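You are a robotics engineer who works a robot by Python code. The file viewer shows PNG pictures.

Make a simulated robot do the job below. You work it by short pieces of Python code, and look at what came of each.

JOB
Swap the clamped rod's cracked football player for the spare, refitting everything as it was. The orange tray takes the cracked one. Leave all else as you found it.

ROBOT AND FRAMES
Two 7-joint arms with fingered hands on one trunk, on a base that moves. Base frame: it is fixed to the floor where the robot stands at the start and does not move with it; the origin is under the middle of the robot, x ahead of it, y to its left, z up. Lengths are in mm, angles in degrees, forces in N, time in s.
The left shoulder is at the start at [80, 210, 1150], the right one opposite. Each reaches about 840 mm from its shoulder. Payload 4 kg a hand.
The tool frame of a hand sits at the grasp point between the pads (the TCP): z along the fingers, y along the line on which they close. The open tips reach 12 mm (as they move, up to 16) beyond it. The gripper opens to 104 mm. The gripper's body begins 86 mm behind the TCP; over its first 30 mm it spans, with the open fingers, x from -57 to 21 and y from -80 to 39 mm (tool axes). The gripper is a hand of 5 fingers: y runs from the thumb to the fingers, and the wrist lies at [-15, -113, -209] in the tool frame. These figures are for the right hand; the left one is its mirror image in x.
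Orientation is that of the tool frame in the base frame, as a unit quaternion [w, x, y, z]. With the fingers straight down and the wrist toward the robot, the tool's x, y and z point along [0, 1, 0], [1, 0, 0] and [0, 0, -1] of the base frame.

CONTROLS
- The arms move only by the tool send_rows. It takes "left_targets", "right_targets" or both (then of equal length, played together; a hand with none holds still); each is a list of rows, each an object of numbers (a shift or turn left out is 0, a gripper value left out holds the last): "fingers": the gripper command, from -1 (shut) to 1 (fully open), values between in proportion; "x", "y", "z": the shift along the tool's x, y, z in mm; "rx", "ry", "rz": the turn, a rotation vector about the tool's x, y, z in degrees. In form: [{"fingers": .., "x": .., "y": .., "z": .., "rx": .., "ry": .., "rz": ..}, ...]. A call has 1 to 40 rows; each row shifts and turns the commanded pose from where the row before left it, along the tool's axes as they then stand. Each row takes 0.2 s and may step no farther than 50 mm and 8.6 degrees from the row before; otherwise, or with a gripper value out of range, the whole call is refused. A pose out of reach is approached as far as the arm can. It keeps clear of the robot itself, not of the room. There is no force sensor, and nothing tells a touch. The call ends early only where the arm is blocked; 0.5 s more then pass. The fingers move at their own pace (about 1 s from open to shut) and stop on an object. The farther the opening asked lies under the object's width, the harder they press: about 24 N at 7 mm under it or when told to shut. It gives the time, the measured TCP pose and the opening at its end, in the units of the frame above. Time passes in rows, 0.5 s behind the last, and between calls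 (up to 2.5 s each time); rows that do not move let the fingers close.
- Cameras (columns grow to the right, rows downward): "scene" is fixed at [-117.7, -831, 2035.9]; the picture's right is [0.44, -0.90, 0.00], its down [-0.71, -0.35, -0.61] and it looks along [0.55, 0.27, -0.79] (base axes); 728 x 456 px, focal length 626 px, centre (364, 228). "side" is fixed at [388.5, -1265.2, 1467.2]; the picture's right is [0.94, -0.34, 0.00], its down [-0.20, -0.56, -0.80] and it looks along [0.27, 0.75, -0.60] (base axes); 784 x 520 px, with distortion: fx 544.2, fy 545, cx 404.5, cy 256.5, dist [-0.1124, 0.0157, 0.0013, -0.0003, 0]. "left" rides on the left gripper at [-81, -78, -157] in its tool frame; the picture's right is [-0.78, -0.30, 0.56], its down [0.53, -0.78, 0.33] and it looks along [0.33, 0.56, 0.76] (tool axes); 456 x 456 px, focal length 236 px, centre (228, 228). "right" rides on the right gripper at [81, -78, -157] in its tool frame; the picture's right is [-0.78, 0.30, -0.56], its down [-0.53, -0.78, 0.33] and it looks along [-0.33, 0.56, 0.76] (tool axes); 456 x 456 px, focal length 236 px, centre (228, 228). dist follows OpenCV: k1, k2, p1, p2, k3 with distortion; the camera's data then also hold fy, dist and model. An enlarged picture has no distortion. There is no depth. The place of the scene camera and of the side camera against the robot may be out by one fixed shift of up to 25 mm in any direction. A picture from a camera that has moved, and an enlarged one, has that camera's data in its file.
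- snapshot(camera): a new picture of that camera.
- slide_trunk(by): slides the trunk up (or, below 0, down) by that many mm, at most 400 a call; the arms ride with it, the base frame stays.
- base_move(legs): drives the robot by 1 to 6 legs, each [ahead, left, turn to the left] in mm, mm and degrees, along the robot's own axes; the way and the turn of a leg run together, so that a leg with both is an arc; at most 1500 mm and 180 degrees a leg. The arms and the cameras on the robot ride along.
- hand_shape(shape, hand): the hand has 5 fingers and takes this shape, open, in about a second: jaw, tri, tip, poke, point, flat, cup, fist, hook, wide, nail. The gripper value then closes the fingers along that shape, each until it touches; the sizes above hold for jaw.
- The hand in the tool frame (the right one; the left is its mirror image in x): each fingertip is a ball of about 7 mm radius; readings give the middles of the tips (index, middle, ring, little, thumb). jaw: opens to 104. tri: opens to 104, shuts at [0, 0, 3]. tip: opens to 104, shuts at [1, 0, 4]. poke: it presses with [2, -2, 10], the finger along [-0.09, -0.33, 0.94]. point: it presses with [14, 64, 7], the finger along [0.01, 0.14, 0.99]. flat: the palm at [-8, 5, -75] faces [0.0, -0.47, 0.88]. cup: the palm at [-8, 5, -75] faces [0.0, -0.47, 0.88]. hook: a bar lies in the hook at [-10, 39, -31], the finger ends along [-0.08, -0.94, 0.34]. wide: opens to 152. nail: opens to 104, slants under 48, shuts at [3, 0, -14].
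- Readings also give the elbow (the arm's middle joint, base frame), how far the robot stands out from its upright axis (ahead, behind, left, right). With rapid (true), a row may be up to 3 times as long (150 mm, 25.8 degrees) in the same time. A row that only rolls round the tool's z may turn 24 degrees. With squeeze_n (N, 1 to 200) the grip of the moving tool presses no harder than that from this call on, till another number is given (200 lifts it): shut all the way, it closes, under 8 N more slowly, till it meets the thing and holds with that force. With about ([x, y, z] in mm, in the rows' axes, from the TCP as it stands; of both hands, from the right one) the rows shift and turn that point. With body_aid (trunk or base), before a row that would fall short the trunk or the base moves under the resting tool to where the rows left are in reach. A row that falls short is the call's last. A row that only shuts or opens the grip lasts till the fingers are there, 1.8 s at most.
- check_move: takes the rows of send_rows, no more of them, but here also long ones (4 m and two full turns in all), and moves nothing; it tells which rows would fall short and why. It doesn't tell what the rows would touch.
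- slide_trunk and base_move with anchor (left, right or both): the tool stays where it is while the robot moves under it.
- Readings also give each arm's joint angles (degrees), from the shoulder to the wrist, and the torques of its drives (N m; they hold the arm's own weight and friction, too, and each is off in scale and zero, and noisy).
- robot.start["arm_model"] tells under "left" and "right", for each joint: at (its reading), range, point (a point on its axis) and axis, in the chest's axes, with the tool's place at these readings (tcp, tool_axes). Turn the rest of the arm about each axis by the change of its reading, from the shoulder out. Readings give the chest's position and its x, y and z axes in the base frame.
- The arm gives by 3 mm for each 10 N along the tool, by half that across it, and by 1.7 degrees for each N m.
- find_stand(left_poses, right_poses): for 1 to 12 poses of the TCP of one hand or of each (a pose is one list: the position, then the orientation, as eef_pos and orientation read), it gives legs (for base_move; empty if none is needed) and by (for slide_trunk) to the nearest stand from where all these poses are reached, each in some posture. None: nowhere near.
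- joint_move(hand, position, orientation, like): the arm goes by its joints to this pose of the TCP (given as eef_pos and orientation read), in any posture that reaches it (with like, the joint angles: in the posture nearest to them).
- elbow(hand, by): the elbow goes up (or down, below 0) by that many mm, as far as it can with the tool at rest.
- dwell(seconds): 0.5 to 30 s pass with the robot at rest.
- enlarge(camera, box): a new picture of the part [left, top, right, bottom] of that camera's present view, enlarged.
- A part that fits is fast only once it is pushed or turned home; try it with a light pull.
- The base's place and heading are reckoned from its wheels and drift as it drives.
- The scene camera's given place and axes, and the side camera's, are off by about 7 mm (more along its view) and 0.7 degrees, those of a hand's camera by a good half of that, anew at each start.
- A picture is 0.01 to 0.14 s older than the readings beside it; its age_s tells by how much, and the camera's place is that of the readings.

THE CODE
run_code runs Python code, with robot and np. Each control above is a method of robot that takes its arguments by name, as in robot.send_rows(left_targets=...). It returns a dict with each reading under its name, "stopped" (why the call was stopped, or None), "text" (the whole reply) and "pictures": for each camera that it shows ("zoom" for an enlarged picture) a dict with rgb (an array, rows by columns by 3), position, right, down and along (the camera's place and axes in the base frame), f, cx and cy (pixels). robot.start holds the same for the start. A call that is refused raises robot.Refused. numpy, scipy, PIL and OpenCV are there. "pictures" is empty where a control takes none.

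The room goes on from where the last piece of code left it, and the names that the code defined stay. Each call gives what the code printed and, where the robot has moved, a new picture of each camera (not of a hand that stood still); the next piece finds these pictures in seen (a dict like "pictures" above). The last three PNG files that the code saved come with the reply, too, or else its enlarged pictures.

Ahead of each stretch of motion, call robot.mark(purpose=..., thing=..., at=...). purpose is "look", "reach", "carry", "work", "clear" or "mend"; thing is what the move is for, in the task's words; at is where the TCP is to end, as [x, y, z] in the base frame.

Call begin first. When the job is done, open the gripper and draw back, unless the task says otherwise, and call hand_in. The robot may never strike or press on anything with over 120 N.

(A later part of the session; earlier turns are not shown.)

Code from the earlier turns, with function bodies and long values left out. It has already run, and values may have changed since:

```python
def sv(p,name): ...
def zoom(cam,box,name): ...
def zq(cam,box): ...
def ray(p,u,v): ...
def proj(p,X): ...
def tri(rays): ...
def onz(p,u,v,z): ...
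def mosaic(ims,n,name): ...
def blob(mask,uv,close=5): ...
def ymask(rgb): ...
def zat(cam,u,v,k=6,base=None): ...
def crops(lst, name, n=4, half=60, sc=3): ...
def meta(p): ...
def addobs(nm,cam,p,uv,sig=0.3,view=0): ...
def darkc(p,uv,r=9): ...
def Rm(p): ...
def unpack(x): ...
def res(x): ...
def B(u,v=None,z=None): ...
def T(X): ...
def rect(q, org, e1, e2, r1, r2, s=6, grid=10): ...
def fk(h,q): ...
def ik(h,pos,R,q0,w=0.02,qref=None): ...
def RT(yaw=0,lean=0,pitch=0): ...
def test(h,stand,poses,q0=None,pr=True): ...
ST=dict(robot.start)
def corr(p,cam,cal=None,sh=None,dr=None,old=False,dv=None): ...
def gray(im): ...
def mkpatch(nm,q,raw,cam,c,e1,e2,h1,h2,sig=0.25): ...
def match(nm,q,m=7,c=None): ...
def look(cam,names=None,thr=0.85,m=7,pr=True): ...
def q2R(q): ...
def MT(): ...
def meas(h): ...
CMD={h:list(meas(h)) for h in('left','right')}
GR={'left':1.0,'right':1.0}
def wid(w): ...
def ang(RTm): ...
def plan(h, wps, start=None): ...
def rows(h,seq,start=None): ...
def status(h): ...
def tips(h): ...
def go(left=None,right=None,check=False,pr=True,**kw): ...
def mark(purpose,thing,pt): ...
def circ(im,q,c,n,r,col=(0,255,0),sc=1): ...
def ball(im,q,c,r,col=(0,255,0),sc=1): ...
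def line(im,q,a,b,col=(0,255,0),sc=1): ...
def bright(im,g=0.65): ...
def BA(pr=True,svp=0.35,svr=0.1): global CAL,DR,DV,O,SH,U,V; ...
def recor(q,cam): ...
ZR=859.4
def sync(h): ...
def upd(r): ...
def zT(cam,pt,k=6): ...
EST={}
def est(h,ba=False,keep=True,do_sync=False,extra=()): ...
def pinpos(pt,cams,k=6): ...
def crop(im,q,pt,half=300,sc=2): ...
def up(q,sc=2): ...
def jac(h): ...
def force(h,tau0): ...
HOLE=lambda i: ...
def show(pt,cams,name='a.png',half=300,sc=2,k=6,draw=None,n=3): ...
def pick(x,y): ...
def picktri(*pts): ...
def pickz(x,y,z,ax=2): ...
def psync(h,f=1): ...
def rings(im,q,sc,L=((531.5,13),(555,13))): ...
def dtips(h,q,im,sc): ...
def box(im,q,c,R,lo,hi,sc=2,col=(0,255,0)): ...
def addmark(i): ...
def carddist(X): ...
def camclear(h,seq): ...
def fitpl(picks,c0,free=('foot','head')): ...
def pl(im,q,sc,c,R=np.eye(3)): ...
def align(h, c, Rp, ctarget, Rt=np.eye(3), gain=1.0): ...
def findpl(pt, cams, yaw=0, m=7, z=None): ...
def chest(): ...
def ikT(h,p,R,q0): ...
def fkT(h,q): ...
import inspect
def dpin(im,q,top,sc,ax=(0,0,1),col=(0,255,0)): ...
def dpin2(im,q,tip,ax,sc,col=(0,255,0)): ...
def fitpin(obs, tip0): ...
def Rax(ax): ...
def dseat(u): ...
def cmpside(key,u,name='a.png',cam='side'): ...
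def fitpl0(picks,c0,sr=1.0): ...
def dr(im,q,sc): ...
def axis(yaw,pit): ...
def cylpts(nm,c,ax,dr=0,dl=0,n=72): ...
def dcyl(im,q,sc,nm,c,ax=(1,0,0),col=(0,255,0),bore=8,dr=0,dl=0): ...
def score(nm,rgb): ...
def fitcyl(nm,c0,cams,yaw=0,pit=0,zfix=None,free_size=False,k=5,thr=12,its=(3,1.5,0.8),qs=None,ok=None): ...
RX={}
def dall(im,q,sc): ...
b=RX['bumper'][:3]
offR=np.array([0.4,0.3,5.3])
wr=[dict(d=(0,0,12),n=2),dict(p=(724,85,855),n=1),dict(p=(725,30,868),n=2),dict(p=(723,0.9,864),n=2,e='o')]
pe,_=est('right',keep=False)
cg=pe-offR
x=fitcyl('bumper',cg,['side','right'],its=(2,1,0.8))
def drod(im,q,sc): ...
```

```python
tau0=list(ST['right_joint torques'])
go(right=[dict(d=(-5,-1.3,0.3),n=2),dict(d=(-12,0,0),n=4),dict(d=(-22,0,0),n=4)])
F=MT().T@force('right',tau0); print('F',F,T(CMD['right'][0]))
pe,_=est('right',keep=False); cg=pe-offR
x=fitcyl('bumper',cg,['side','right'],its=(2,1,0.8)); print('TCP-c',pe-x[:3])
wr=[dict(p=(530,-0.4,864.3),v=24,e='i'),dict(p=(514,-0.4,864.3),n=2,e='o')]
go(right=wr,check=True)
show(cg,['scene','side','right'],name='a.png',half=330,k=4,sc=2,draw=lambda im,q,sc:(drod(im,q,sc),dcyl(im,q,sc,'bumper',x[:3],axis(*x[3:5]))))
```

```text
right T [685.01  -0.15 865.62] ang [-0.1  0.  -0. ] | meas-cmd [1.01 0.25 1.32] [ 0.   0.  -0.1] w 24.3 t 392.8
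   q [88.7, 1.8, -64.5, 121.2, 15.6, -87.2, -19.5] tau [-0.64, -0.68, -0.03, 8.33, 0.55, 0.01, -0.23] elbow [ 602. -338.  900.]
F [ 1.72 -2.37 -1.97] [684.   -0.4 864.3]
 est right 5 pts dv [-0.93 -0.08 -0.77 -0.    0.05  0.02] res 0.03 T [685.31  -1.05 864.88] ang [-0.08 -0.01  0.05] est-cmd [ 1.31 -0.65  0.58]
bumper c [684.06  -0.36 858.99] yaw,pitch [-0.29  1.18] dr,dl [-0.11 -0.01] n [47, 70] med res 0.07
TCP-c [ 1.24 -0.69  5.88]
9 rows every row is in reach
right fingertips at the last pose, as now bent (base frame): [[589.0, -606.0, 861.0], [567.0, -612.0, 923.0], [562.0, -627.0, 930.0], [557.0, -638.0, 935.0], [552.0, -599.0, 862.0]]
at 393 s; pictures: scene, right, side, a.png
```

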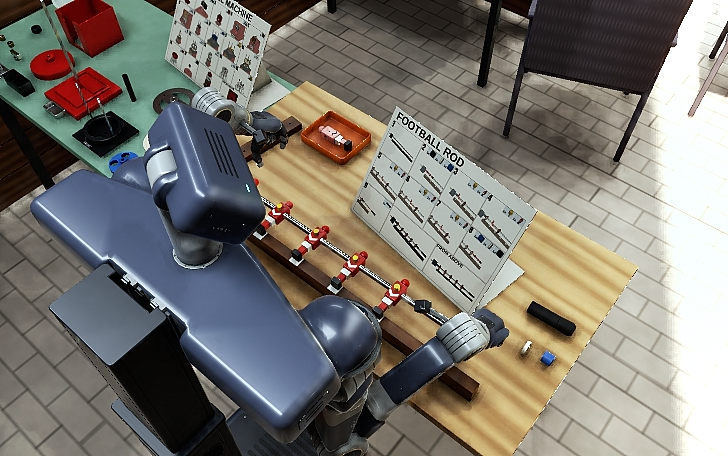

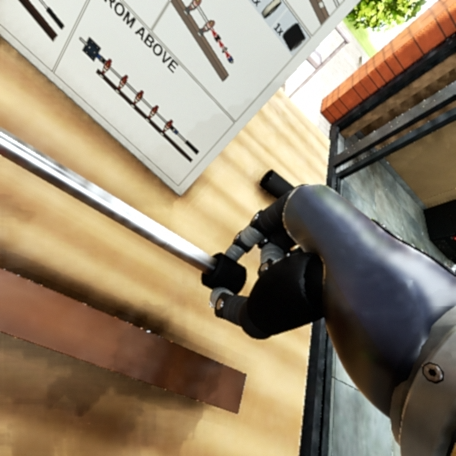

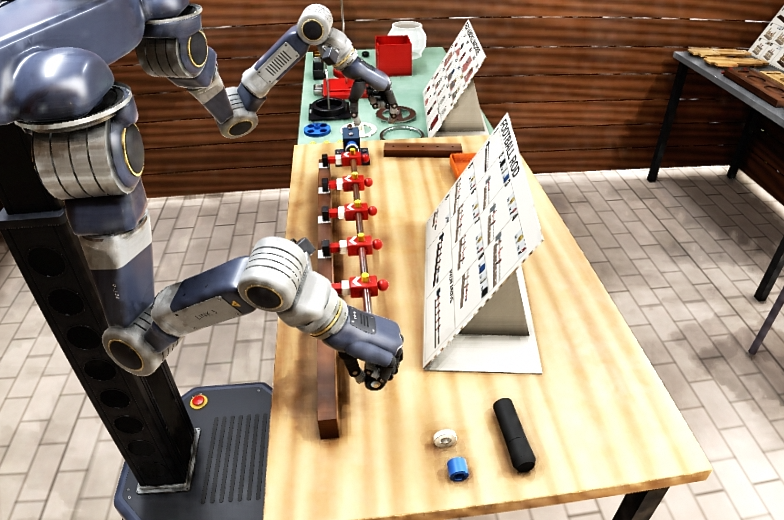

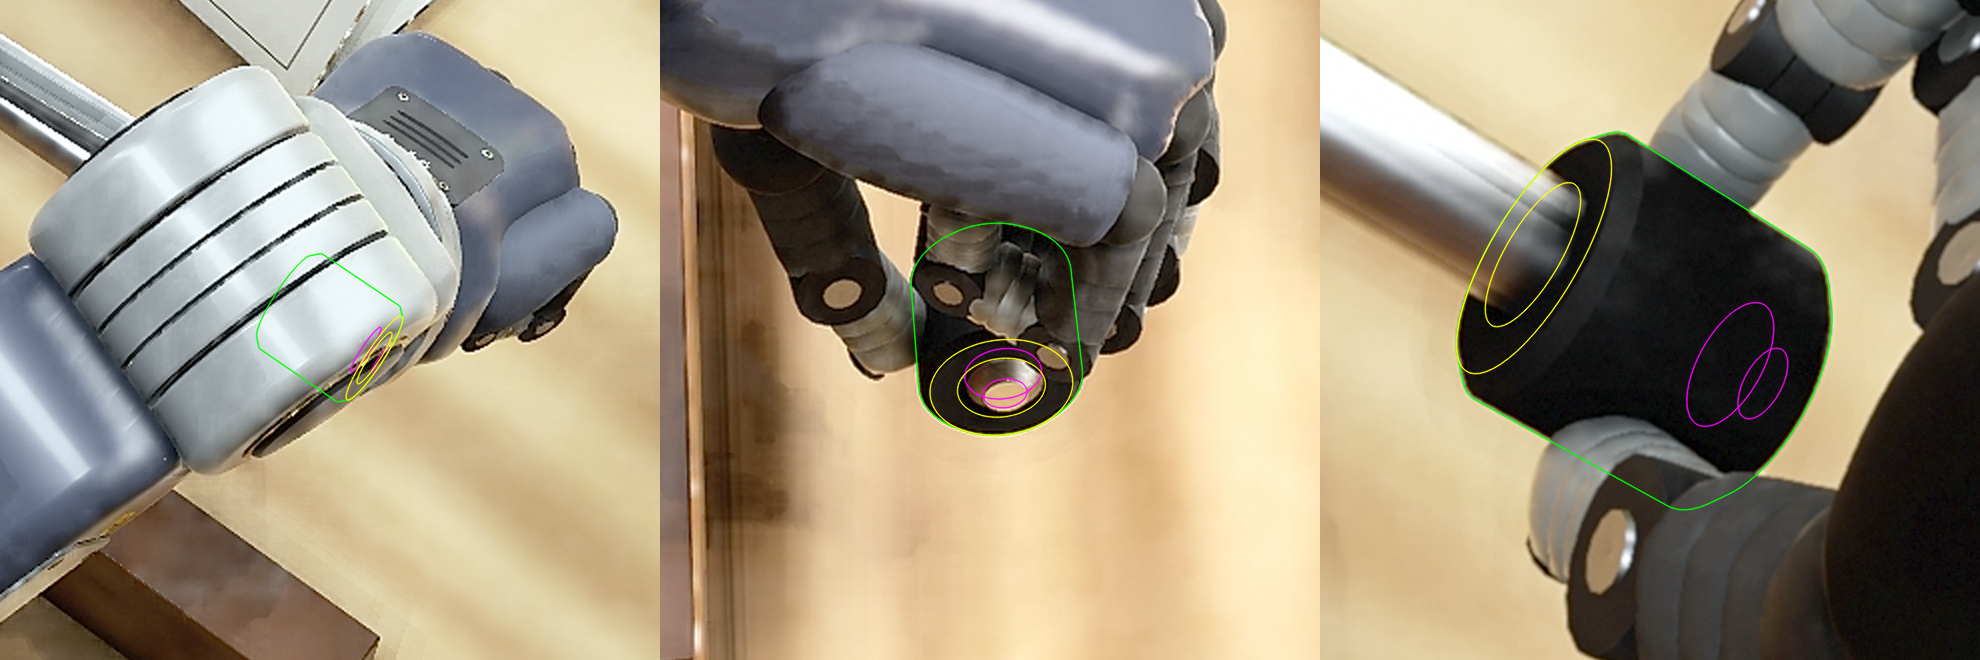

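```python
wr=[dict(p=(526,0,864.4),v=24,e='i'),dict(p=(511.5,0,864.4),n=3,e='o')]
go(right=wr); tau0=list(ST['right_joint torques'])
pe,_=est('right',keep=False); cg=pe-[1,0,5.8]
x=fitcyl('bumper',cg,['side','right'],its=(2,1,0.8),thr=8); print('TCP-c',pe-x[:3])
show((500,0,862),['scene','side','right'],name='a.png',half=330,k=4,sc=2,draw=lambda im,q,sc:dcyl(im,q,sc,'bumper',x[:3],axis(*x[3:5])))
```

```text
right T [509.54  -1.06 865.32] ang [-0.1  -0.18  0.14] | meas-cmd [-1.96 -1.06  0.92] [-0.14 -0.18 -0.1 ] w 24.5 t 395.3
   q [73.5, -21.0, -82.0, 122.6, -21.5, -80.4, -3.1] tau [-0.75, -5.27, -1.01, 7.48, 0.36, 0.3, -0.22] elbow [ 499. -370.  919.]
 est right 8 pts dv [-1.11  0.12  0.61 -0.09 -0.02 -0.01] res 0.08 T [509.69  -2.16 865.94] ang [-0.12 -0.26  0.1 ] est-cmd [-1.81 -2.16  1.54]
bumper c [509.64  -0.22 858.61] yaw,pitch [-0.32  1.88] dr,dl [-0.01 -0.  ] n [32, 50] med res 0.11
TCP-c [ 0.06 -1.94  7.34]
at 395 s; pictures: scene, right, side, a.png
```

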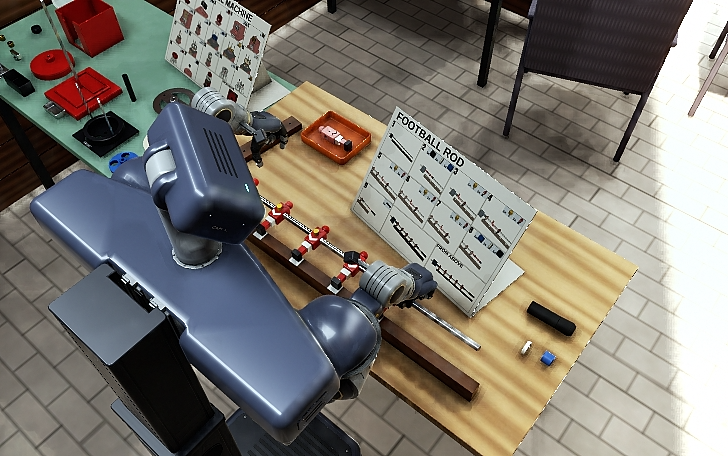

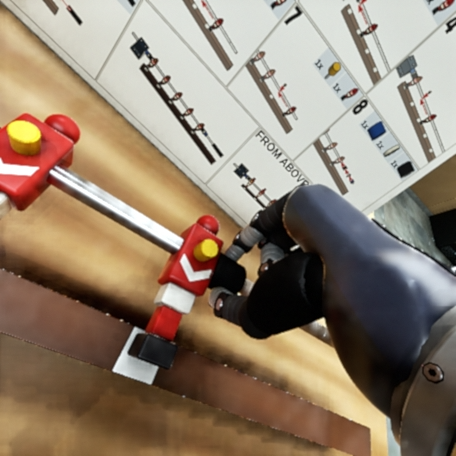

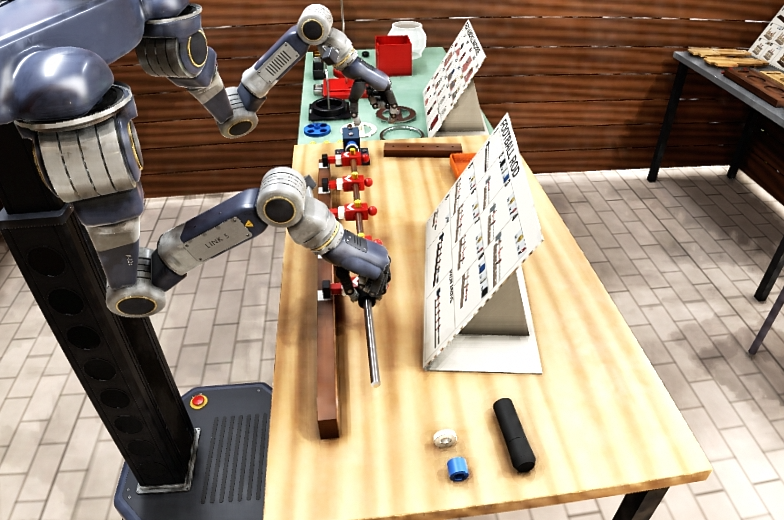

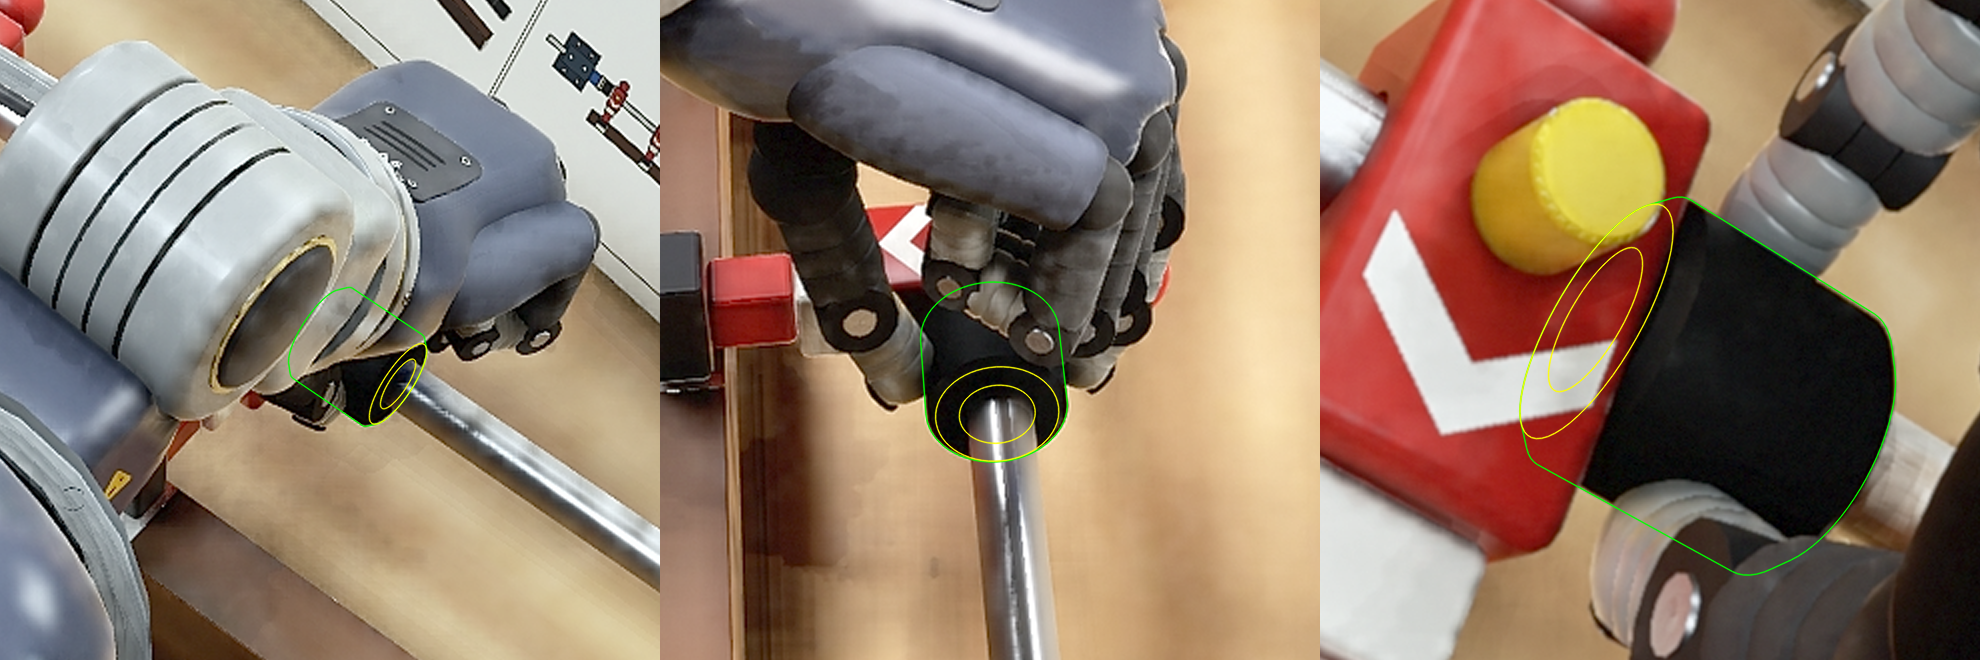

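```python
go(right=[dict(d=(-1.0,0.3,-0.4),n=2)],pr=False); print('F',MT().T@force('right',tau0))
mark('clear','black bumper',(515,0,900))
go(right=[dict(w=24,n=1),dict(w=42,n=3),dict(d=(1,0,16),n=1),dict(p=(522,0,903),n=1)],pr=False)
w_=RX['washer'][:3]
mark('reach','white washer',w_+[0,0,4])
wr=[dict(p=(690,14,905),w=46),dict(p=(755,76,888),n=3),dict(p=(w_[0]+0.5,w_[1]+0.8,866),n=2),dict(p=(w_[0]+0.5,w_[1]+0.8,846),n=2)]
print(camclear('right',plan('right',wr)))
go(right=wr,squeeze_n=9)
pe,_=est('right',keep=False)
x=fitcyl('bumper',(509.3,0.1,858.6),['scene','side'],its=(2,1,0.8),thr=8)
x=fitcyl('washer',w_,['side','right'],zfix=814.6,its=(2.5,1.2,0.8),thr=5); print('TCP-c',pe-x[:3])
show(w_+[0,0,12],['scene','side','right'],name='a.png',half=330,k=5,sc=2,draw=lambda im,q,sc:(dtips('right',q,im,sc),dcyl(im,q,sc,'washer',w_)))
```

```text
F [-2.89 -1.19 -3.64]
[102.  95.  88.  88.  97.  90.  90.  97.  98. 102. 101. 101.]
right T [595.04   5.09 902.42] ang [-0.1  -0.11  0.23] | meas-cmd [-173.84  -86.25   56.42] [-0.23 -0.11 -0.1 ] w 43.9 t 400.4
   q [106.4, -33.1, -88.9, 127.5, -16.3, -90.1, -33.8] tau [-0.42, -6.22, -1.73, 7.1, 0.41, 0.59, -0.25] elbow [ 438. -292.  951.]
 est right 10 pts dv [-0.35 -0.59  0.98 -0.07  0.    0.03] res 0.12 T [595.73   4.89 903.42] ang [-0.07 -0.18  0.22] est-cmd [-173.15  -86.45   57.42]
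bumper c [507.85   1.09 856.76] yaw,pitch [-4.48  2.22] dr,dl [0. 0.] n [7, 24] med res 0.11
washer c [767.77  90.69 813.71] yaw,pitch [ 0.64 -0.06] dr,dl [-0.   -0.01] n [99, 4] med res 0.07
TCP-c [-172.04  -85.8    89.71]
at 401 s; pictures: scene, right, side, a.png
```

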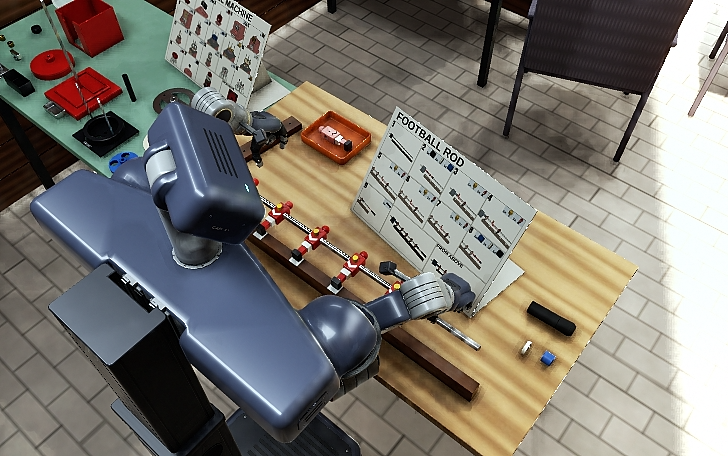

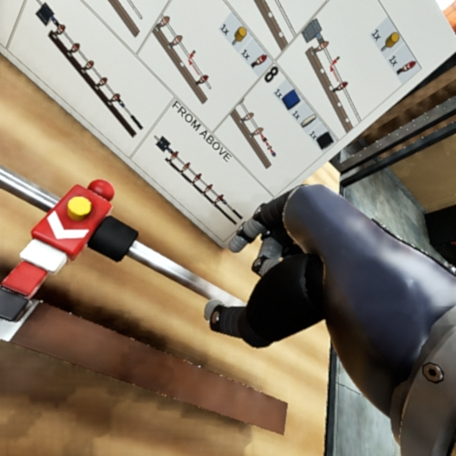

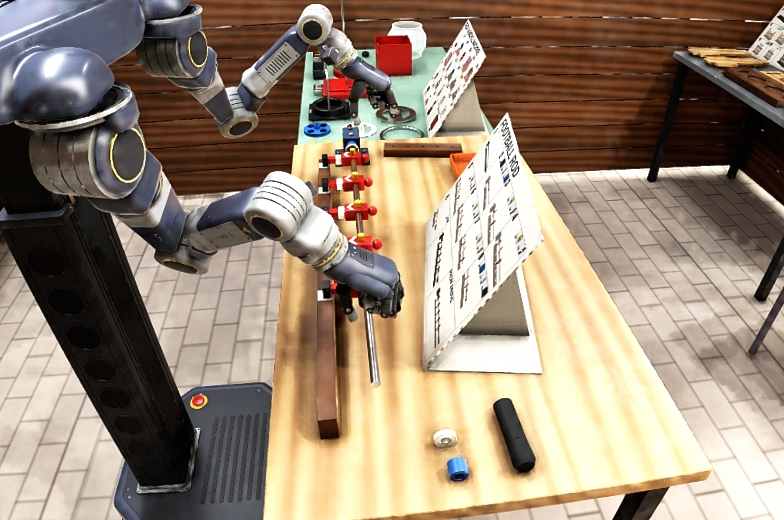

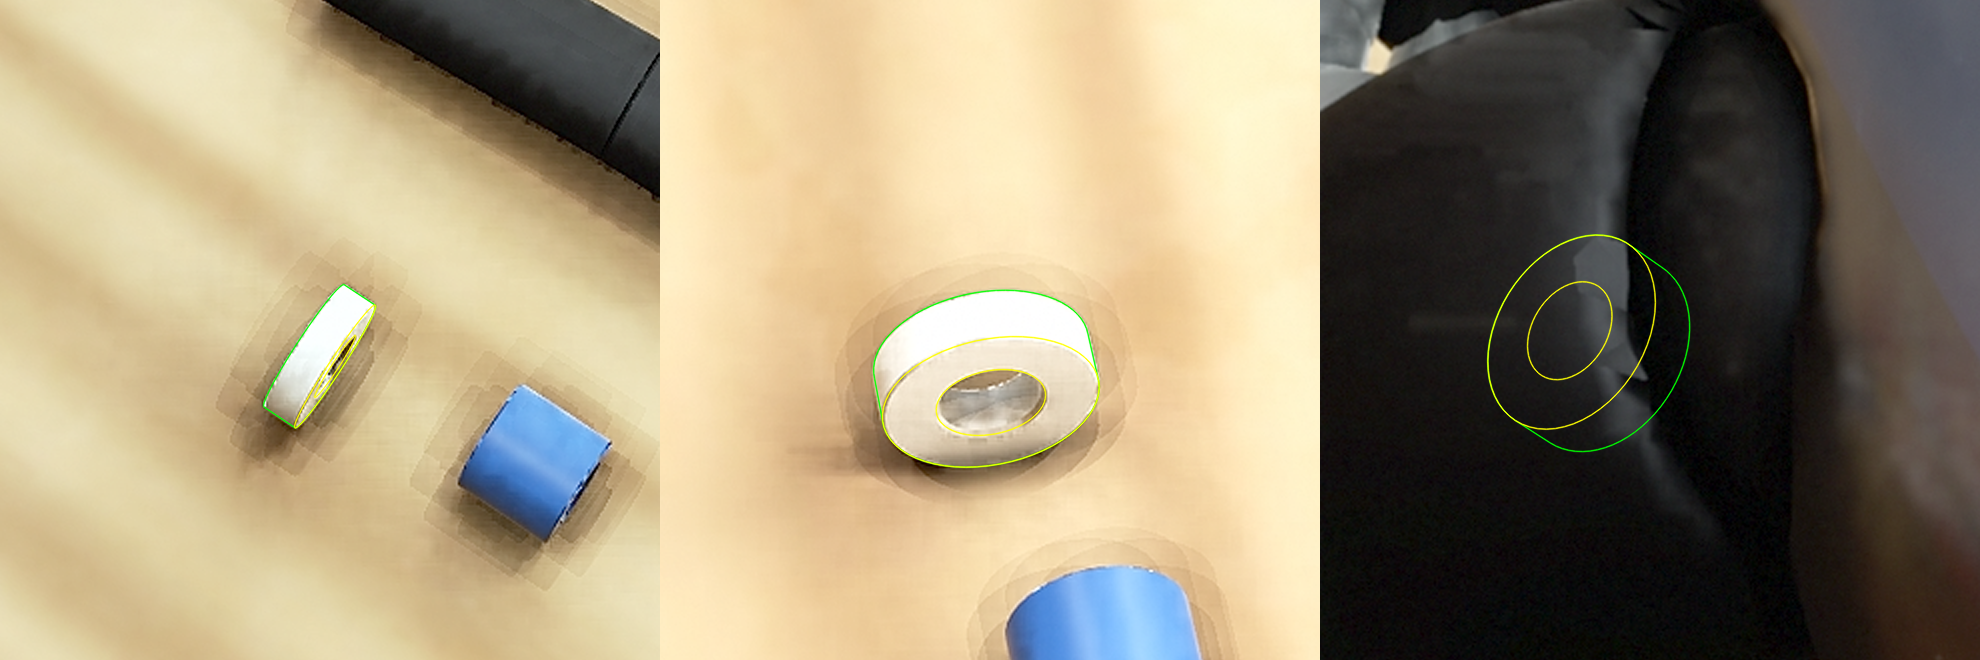

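```python
print({k:v for k,v in ST.items() if 'left' not in k})
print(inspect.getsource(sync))
am=robot.start['arm_model']['right']; print([ (j['range']) for j in am['joints']] if 'joints' in am else am)
CMD['right']=list(EST['right']); GR['right']=wid(44)
for nm,wr in {'low':[dict(p=(612,4,878),n=1),dict(p=(700,10,880)),dict(p=(755,76,880),n=3),dict(p=(769,91,866),n=2),dict(p=(769,91,846),n=2)],
              'same':[dict(p=(690,14,905),w=46),dict(p=(755,76,888),n=3),dict(p=(769,91,866),n=2),dict(p=(769,91,846),n=2)]}.items():
    print(nm); go(right=wr,check=True)
```

```text
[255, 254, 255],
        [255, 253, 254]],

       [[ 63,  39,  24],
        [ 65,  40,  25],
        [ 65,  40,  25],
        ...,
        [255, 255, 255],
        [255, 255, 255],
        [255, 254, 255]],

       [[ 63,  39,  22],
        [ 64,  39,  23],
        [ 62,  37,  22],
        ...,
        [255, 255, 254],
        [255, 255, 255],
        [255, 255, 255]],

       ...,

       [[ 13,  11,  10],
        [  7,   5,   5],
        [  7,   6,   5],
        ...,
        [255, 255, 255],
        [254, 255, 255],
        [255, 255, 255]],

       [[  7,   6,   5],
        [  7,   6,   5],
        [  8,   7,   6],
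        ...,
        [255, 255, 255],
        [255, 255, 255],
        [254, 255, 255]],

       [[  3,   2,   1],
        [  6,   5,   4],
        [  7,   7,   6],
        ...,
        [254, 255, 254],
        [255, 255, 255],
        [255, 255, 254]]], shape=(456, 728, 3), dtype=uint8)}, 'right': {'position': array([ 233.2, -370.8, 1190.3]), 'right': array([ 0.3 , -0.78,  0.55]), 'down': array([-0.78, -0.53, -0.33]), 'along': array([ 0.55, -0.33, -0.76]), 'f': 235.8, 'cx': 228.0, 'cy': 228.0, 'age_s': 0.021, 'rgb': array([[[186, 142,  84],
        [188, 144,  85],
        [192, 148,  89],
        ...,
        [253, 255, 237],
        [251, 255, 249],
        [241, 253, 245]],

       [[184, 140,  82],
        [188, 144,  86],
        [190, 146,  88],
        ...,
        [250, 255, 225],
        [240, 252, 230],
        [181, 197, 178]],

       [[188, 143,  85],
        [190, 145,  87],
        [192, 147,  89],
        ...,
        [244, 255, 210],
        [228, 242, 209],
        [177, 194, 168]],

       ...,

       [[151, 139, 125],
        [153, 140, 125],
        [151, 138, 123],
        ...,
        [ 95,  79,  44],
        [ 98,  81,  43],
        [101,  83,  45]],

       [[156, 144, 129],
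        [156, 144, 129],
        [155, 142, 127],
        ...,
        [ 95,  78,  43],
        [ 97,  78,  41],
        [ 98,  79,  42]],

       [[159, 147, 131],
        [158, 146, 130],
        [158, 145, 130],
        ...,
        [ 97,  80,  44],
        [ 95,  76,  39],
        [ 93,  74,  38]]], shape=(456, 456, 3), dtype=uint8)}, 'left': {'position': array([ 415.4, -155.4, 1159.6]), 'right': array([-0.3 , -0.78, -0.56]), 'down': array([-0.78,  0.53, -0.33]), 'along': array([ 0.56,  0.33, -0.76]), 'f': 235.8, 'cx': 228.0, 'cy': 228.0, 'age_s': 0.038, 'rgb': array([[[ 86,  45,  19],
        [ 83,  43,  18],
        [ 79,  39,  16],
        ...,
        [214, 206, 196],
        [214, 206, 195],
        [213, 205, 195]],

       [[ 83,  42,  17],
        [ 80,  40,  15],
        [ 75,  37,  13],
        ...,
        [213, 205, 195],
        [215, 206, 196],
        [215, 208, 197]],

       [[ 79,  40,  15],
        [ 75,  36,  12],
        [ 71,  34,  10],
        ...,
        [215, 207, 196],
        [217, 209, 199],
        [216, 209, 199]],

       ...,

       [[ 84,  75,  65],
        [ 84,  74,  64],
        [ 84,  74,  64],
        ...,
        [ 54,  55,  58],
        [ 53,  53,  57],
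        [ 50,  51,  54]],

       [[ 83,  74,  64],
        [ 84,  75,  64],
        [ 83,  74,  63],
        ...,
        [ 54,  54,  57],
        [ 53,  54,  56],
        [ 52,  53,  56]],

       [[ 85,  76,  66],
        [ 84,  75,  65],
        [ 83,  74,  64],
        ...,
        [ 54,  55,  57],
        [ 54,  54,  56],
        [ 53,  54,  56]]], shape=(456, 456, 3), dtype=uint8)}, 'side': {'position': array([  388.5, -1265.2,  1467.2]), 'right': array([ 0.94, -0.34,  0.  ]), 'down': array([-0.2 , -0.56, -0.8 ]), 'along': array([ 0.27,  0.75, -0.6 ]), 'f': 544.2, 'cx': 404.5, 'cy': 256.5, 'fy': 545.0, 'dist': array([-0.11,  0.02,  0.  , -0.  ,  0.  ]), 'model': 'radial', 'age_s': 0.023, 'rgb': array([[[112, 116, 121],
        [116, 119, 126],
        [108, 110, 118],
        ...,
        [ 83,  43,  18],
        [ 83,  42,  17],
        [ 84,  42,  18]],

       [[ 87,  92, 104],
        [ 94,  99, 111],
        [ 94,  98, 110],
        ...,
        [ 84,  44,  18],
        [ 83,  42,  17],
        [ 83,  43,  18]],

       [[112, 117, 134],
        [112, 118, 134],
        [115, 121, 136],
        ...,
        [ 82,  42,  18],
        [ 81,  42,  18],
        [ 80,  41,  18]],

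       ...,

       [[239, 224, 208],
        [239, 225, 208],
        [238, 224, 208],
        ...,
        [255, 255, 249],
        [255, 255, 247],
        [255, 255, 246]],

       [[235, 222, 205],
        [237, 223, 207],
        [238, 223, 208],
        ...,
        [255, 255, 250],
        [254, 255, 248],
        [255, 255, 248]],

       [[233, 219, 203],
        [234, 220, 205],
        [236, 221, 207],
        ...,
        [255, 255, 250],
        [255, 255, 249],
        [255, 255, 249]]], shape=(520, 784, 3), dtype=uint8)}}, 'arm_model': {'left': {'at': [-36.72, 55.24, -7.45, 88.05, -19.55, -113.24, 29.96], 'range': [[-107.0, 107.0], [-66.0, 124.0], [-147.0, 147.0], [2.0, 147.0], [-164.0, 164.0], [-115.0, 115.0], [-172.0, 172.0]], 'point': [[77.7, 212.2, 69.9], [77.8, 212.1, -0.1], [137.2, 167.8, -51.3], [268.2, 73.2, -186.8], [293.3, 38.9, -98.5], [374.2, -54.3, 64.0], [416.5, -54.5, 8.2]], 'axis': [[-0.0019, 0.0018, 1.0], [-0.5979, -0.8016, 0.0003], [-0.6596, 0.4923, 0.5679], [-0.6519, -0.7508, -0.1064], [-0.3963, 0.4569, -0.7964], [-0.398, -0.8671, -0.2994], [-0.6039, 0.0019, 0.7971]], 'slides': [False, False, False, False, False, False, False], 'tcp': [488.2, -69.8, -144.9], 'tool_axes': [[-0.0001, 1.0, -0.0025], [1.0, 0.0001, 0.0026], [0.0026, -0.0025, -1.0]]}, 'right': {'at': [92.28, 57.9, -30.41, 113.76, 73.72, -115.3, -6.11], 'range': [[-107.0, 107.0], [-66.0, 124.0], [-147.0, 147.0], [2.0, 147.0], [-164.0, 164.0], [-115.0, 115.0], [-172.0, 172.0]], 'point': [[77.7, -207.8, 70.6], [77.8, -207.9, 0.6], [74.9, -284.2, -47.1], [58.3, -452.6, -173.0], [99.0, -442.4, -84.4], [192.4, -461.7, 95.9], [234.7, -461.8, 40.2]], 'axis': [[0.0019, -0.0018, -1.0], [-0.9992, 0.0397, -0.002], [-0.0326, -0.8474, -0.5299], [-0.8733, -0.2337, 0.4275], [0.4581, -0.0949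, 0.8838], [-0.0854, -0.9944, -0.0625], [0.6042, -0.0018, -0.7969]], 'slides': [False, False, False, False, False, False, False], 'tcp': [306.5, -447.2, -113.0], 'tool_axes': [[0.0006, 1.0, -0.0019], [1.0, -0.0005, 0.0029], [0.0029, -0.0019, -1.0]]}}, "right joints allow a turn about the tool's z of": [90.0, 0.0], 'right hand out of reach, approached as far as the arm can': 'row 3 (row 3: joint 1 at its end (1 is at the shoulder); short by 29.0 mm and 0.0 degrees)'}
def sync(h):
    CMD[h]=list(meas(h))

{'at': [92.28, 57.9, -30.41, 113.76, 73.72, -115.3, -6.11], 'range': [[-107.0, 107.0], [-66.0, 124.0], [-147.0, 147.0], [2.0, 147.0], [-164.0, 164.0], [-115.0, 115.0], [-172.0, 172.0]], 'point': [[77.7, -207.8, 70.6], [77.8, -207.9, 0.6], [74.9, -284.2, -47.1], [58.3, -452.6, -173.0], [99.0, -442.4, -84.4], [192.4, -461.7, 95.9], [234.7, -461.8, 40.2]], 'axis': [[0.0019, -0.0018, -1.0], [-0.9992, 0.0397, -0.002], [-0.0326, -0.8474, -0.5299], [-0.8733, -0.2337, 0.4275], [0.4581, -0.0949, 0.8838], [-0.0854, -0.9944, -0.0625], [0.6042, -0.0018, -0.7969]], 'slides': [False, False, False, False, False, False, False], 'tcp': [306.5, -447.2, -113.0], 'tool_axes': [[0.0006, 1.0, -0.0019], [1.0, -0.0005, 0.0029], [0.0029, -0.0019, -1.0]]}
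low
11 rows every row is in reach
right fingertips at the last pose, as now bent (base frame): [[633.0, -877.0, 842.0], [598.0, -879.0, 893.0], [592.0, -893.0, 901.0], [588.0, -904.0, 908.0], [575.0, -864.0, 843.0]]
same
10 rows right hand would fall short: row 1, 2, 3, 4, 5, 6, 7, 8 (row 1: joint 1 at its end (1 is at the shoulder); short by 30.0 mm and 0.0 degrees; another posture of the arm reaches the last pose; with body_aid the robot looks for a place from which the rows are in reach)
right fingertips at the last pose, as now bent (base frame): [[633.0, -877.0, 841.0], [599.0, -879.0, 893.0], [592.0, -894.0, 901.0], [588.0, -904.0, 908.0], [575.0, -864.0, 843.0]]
at 401 s; pictures: scene, side
```

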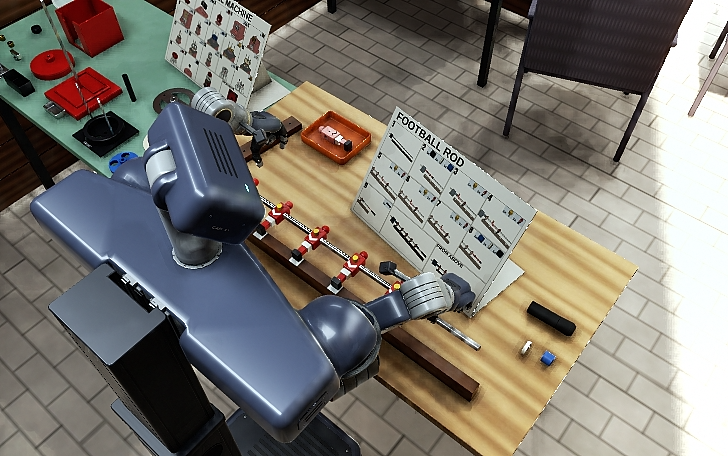

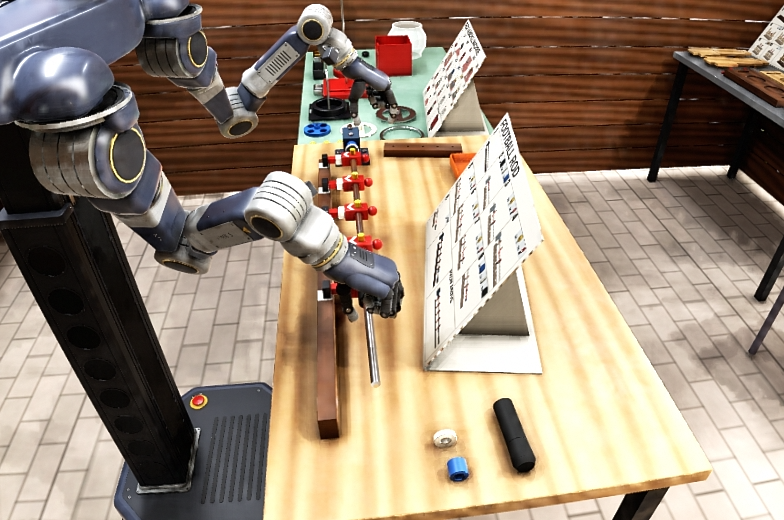

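```python
print(B(np.array([768.6,120.5,842.4])))
for k in [k for k in ST if 'out of reach' in k]: del ST[k]
_upd0=upd
def upd(r):
    for k in r:
        if 'out of reach' in k: print('!!! SHORT:',k,r[k])
    return _upd0({k:v for k,v in r.items() if 'out of reach' not in k})
wr=[dict(p=(612,4,880),n=1),dict(p=(700,8,879),w=46),dict(p=(755,74,880),n=3),dict(p=(w_[0]+0.5,w_[1]+0.8,866),n=2),dict(p=(w_[0]+0.5,w_[1]+0.8,846),n=2)]
t=robot.check_move(right_targets=rows('right',plan('right',wr)))['text']; print(t)
if 'every row is in reach' in t:
    mark('reach','white washer',w_+[0,0,4])
    go(right=wr)
    pe,_=est('right',keep=False)
    x=fitcyl('bumper',(509.3,0.1,858.6),['scene','side'],its=(2,1,0.8),thr=8)
    x=fitcyl('washer',w_,['side','right'],zfix=814.6,its=(2.5,1.2,0.8),thr=5); print('TCP-c',pe-x[:3])
    show(w_+[0,0,12],['scene','side','right'],name='a.png',half=330,k=5,sc=2,draw=lambda im,q,sc:(dtips('right',q,im,sc),dcyl(im,q,sc,'washer',w_)))
```

```text
[ 632.21 -878.84  843.38]
every row is in reach
right fingertips at the last pose, as now bent (base frame): [[633.0, -877.0, 842.0], [599.0, -878.0, 893.0], [593.0, -893.0, 901.0], [588.0, -904.0, 908.0], [576.0, -864.0, 843.0]]
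right T [767.13  92.44 843.72] ang [ 0.06  0.   -0.  ] | meas-cmd [-1.75  1.1  -2.28] [0.22 0.18 0.13] w 45.4 t 404.2
   q [76.2, 33.6, -63.4, 94.5, 35.7, -71.5, -6.8] tau [1.17, 6.56, 2.52, 8.91, 0.03, 0.65, -0.32] elbow [ 761. -303.  946.]
 est right 1 pts dv [-0.42  0.03 -0.26 -0.02  0.01  0.03] res 0.03 T [767.21  92.03 843.47] ang [ 0.09 -0.02  0.  ] est-cmd [-1.66  0.69 -2.53]
bumper c [509.3    0.32 858.82] yaw,pitch [-0.16  0.29] dr,dl [-0. -0.] n [79, 16] med res 0.05
washer c [767.51  90.95 813.43] yaw,pitch [0.56 0.09] dr,dl [ 0.   -0.06] n [81, 100] med res 0.10
TCP-c [-0.3   1.08 30.04]
at 405 s; pictures: scene, right, side, a.png
```

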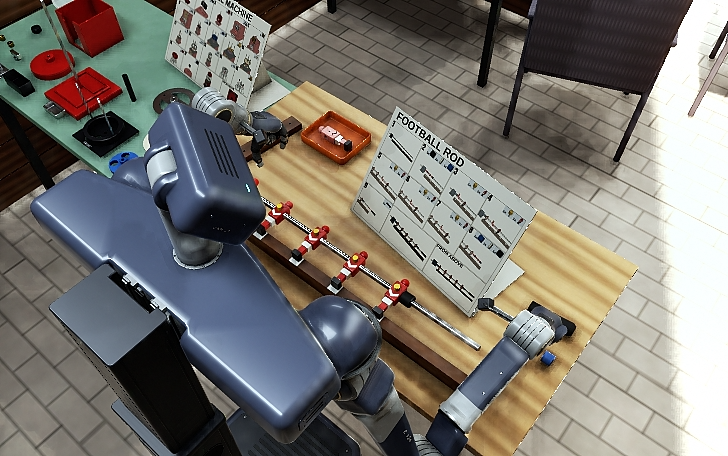

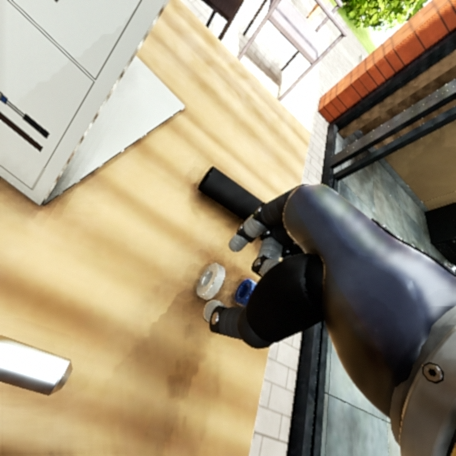

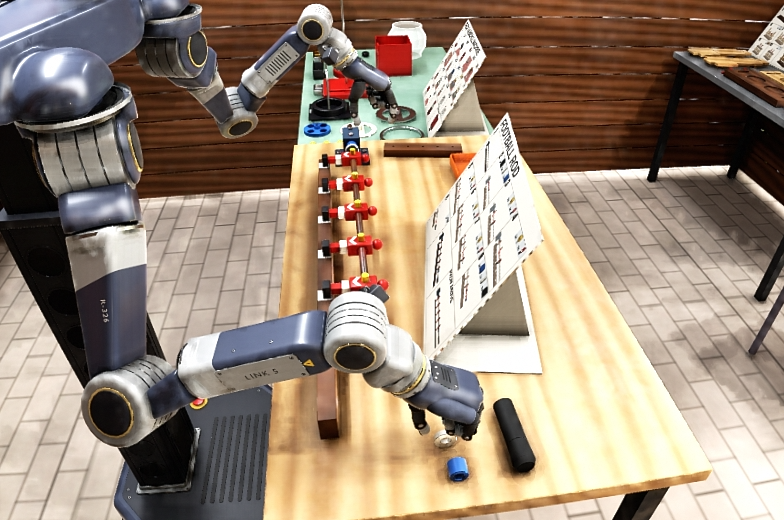

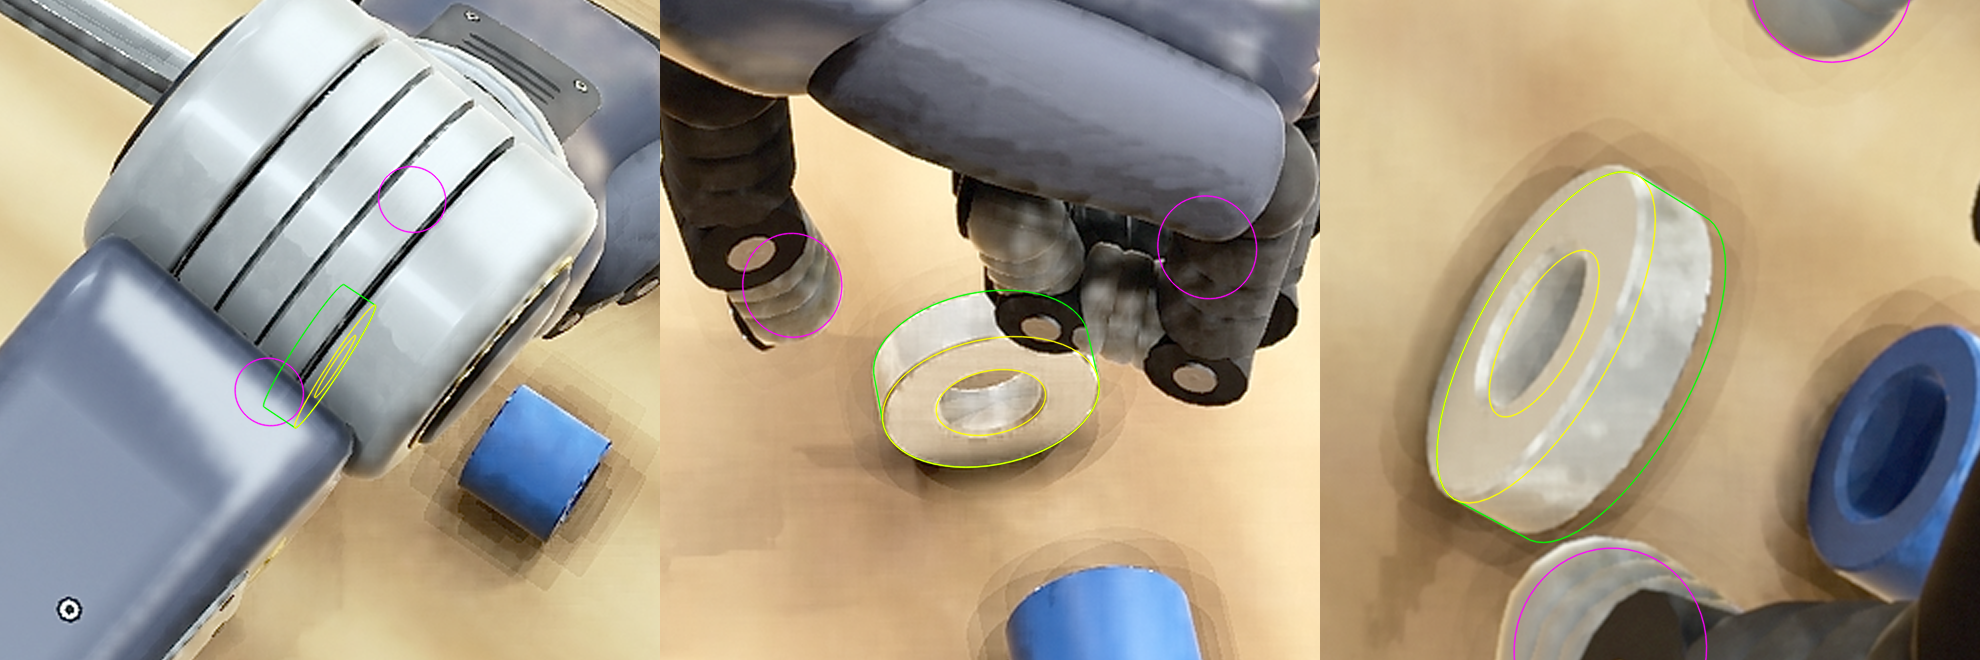

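```python
go(right=[dict(d=(0.2,-0.8,-26),w=38,n=4,e='o')])
pe,_=est('right',keep=False)
print(np.array(ST['right_fingertips']))
x=fitcyl('washer',w_,['right'],zfix=814.6,its=(2.5,1.2,0.8),thr=5); print('TCP-c',pe-x[:3])
show(w_+[0,0,3],['scene','side','right'],name='a.png',half=330,k=5,sc=2,draw=lambda im,q,sc:(dtips('right',q,im,sc),dcyl(im,q,sc,'washer',w_)))
```

```text
right T [767.11  91.61 817.82] ang [ 0.06 -0.02  0.16] | meas-cmd [-1.97  1.07 -2.18] [0.06 0.16 0.13] w 39.9 t 406.4
   q [77.3, 30.6, -64.4, 92.0, 34.1, -68.0, -9.4] tau [-0.19, 6.99, 2.3, 9.34, 0.08, 0.59, -0.27] elbow [ 745. -307.  937.]
 est right 1 pts dv [ 0.07  0.55  0.25  0.02 -0.    0.  ] res 0.02 T [766.55  91.56 818.06] ang [ 0.06 -0.    0.16] est-cmd [-2.52  1.02 -1.94]
[[ -0.3  26.    3.8]
 [ -8.9  -4.1 -46.6]
 [-24.6  -6.7 -55.2]
 [-35.8  -7.3 -61.6]
 [ -0.2 -27.3   3. ]]
washer c [767.61  90.62 814.68] yaw,pitch [0.45 0.73] dr,dl [ 0. -0.] n [99] med res 0.06
TCP-c [-1.05  0.94  3.39]
at 406 s; pictures: scene, right, side, a.png
```

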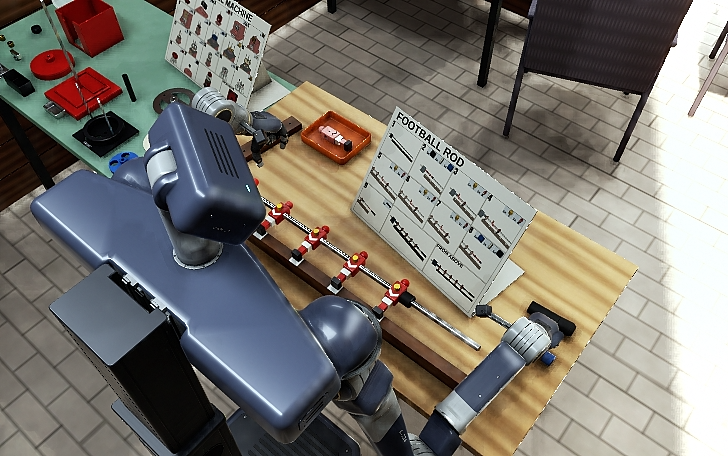

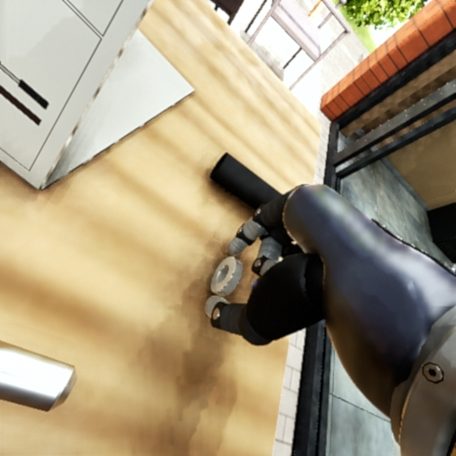

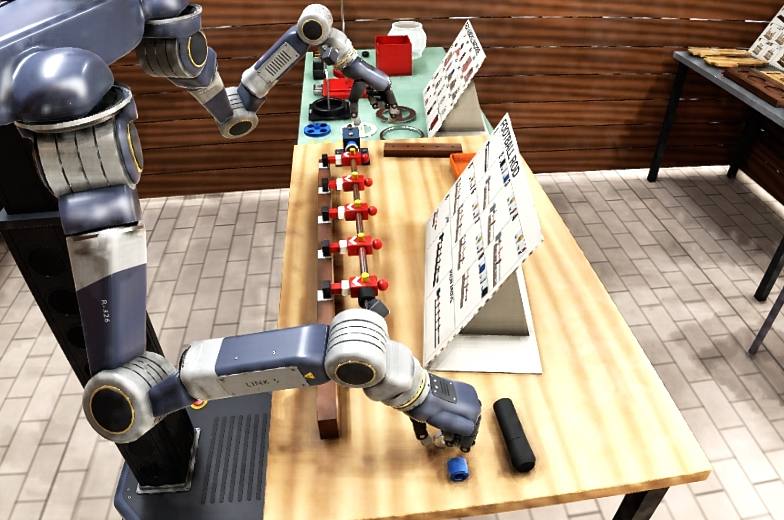

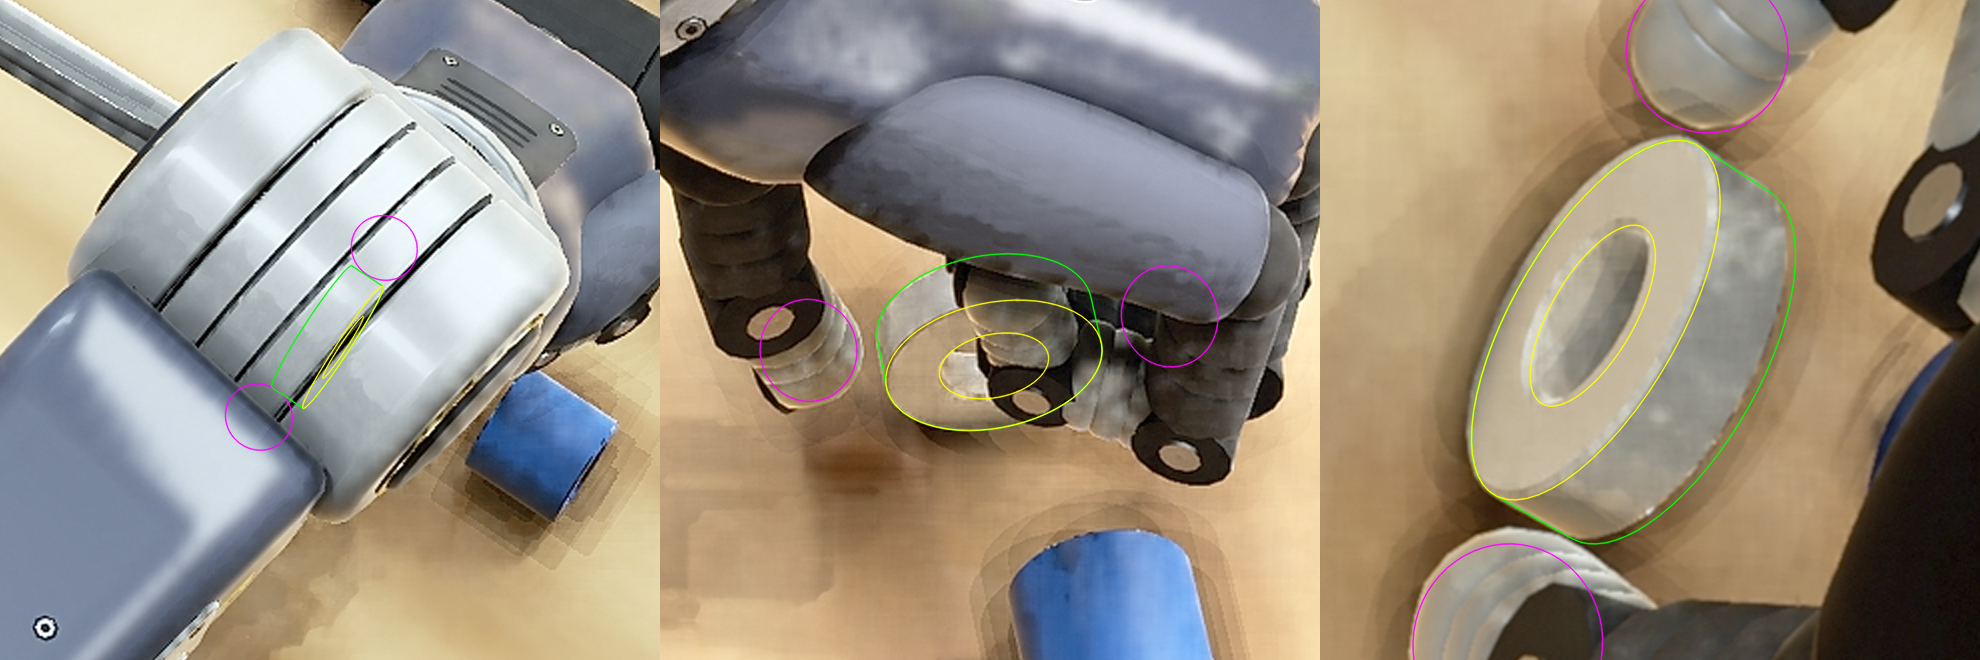

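```python
go(right=[dict(d=(1.1,-0.3,0.3),w=36,n=2),dict(w=0,n=1),dict(n=3)],squeeze_n=9)
pe,_=est('right',keep=False)
print(np.array(ST['right_fingertips']))
x=fitcyl('washer',w_,['right'],zfix=814.6,its=(2.5,1.2,0.8),thr=5); print('TCP-c',pe-x[:3]); offR=pe-x[:3]
show(w_+[0,0,3],['side','right'],name='a.png',half=330,k=5,sc=2,n=2,draw=lambda im,q,sc:(dtips('right',q,im,sc),dcyl(im,q,sc,'washer',x[:3],axis(*x[3:5]))))
```

```text
right T [767.78  90.95 820.22] ang [ 0.06  0.   -0.  ] | meas-cmd [-2.4   0.71 -0.08] [0.22 0.18 0.13] w 24.6 t 408.8
   q [77.2, 30.9, -64.3, 92.0, 34.3, -68.1, -9.4] tau [0.33, 6.76, 2.18, 8.1, 0.01, 0.51, -0.29] elbow [ 748. -307.  939.]
 est right 1 pts dv [ 0.4   0.72  0.59  0.04 -0.   -0.02] res 0.05 T [766.97  91.16 820.79] ang [0.04 0.04 0.  ] est-cmd [-3.21  0.92  0.49]
[[ -0.1  18.5   3.5]
 [ -9.2  -3.1 -57.9]
 [-23.2  -6.1 -65.2]
 [-35.5  -6.7 -70.2]
 [ -0.6 -22.3   2.9]]
washer c [768.86  91.04 813.07] yaw,pitch [-0.34  0.  ] dr,dl [-0. -0.] n [84] med res 0.10
TCP-c [-1.89  0.13  7.72]
at 409 s; pictures: scene, right, side, a.png
```

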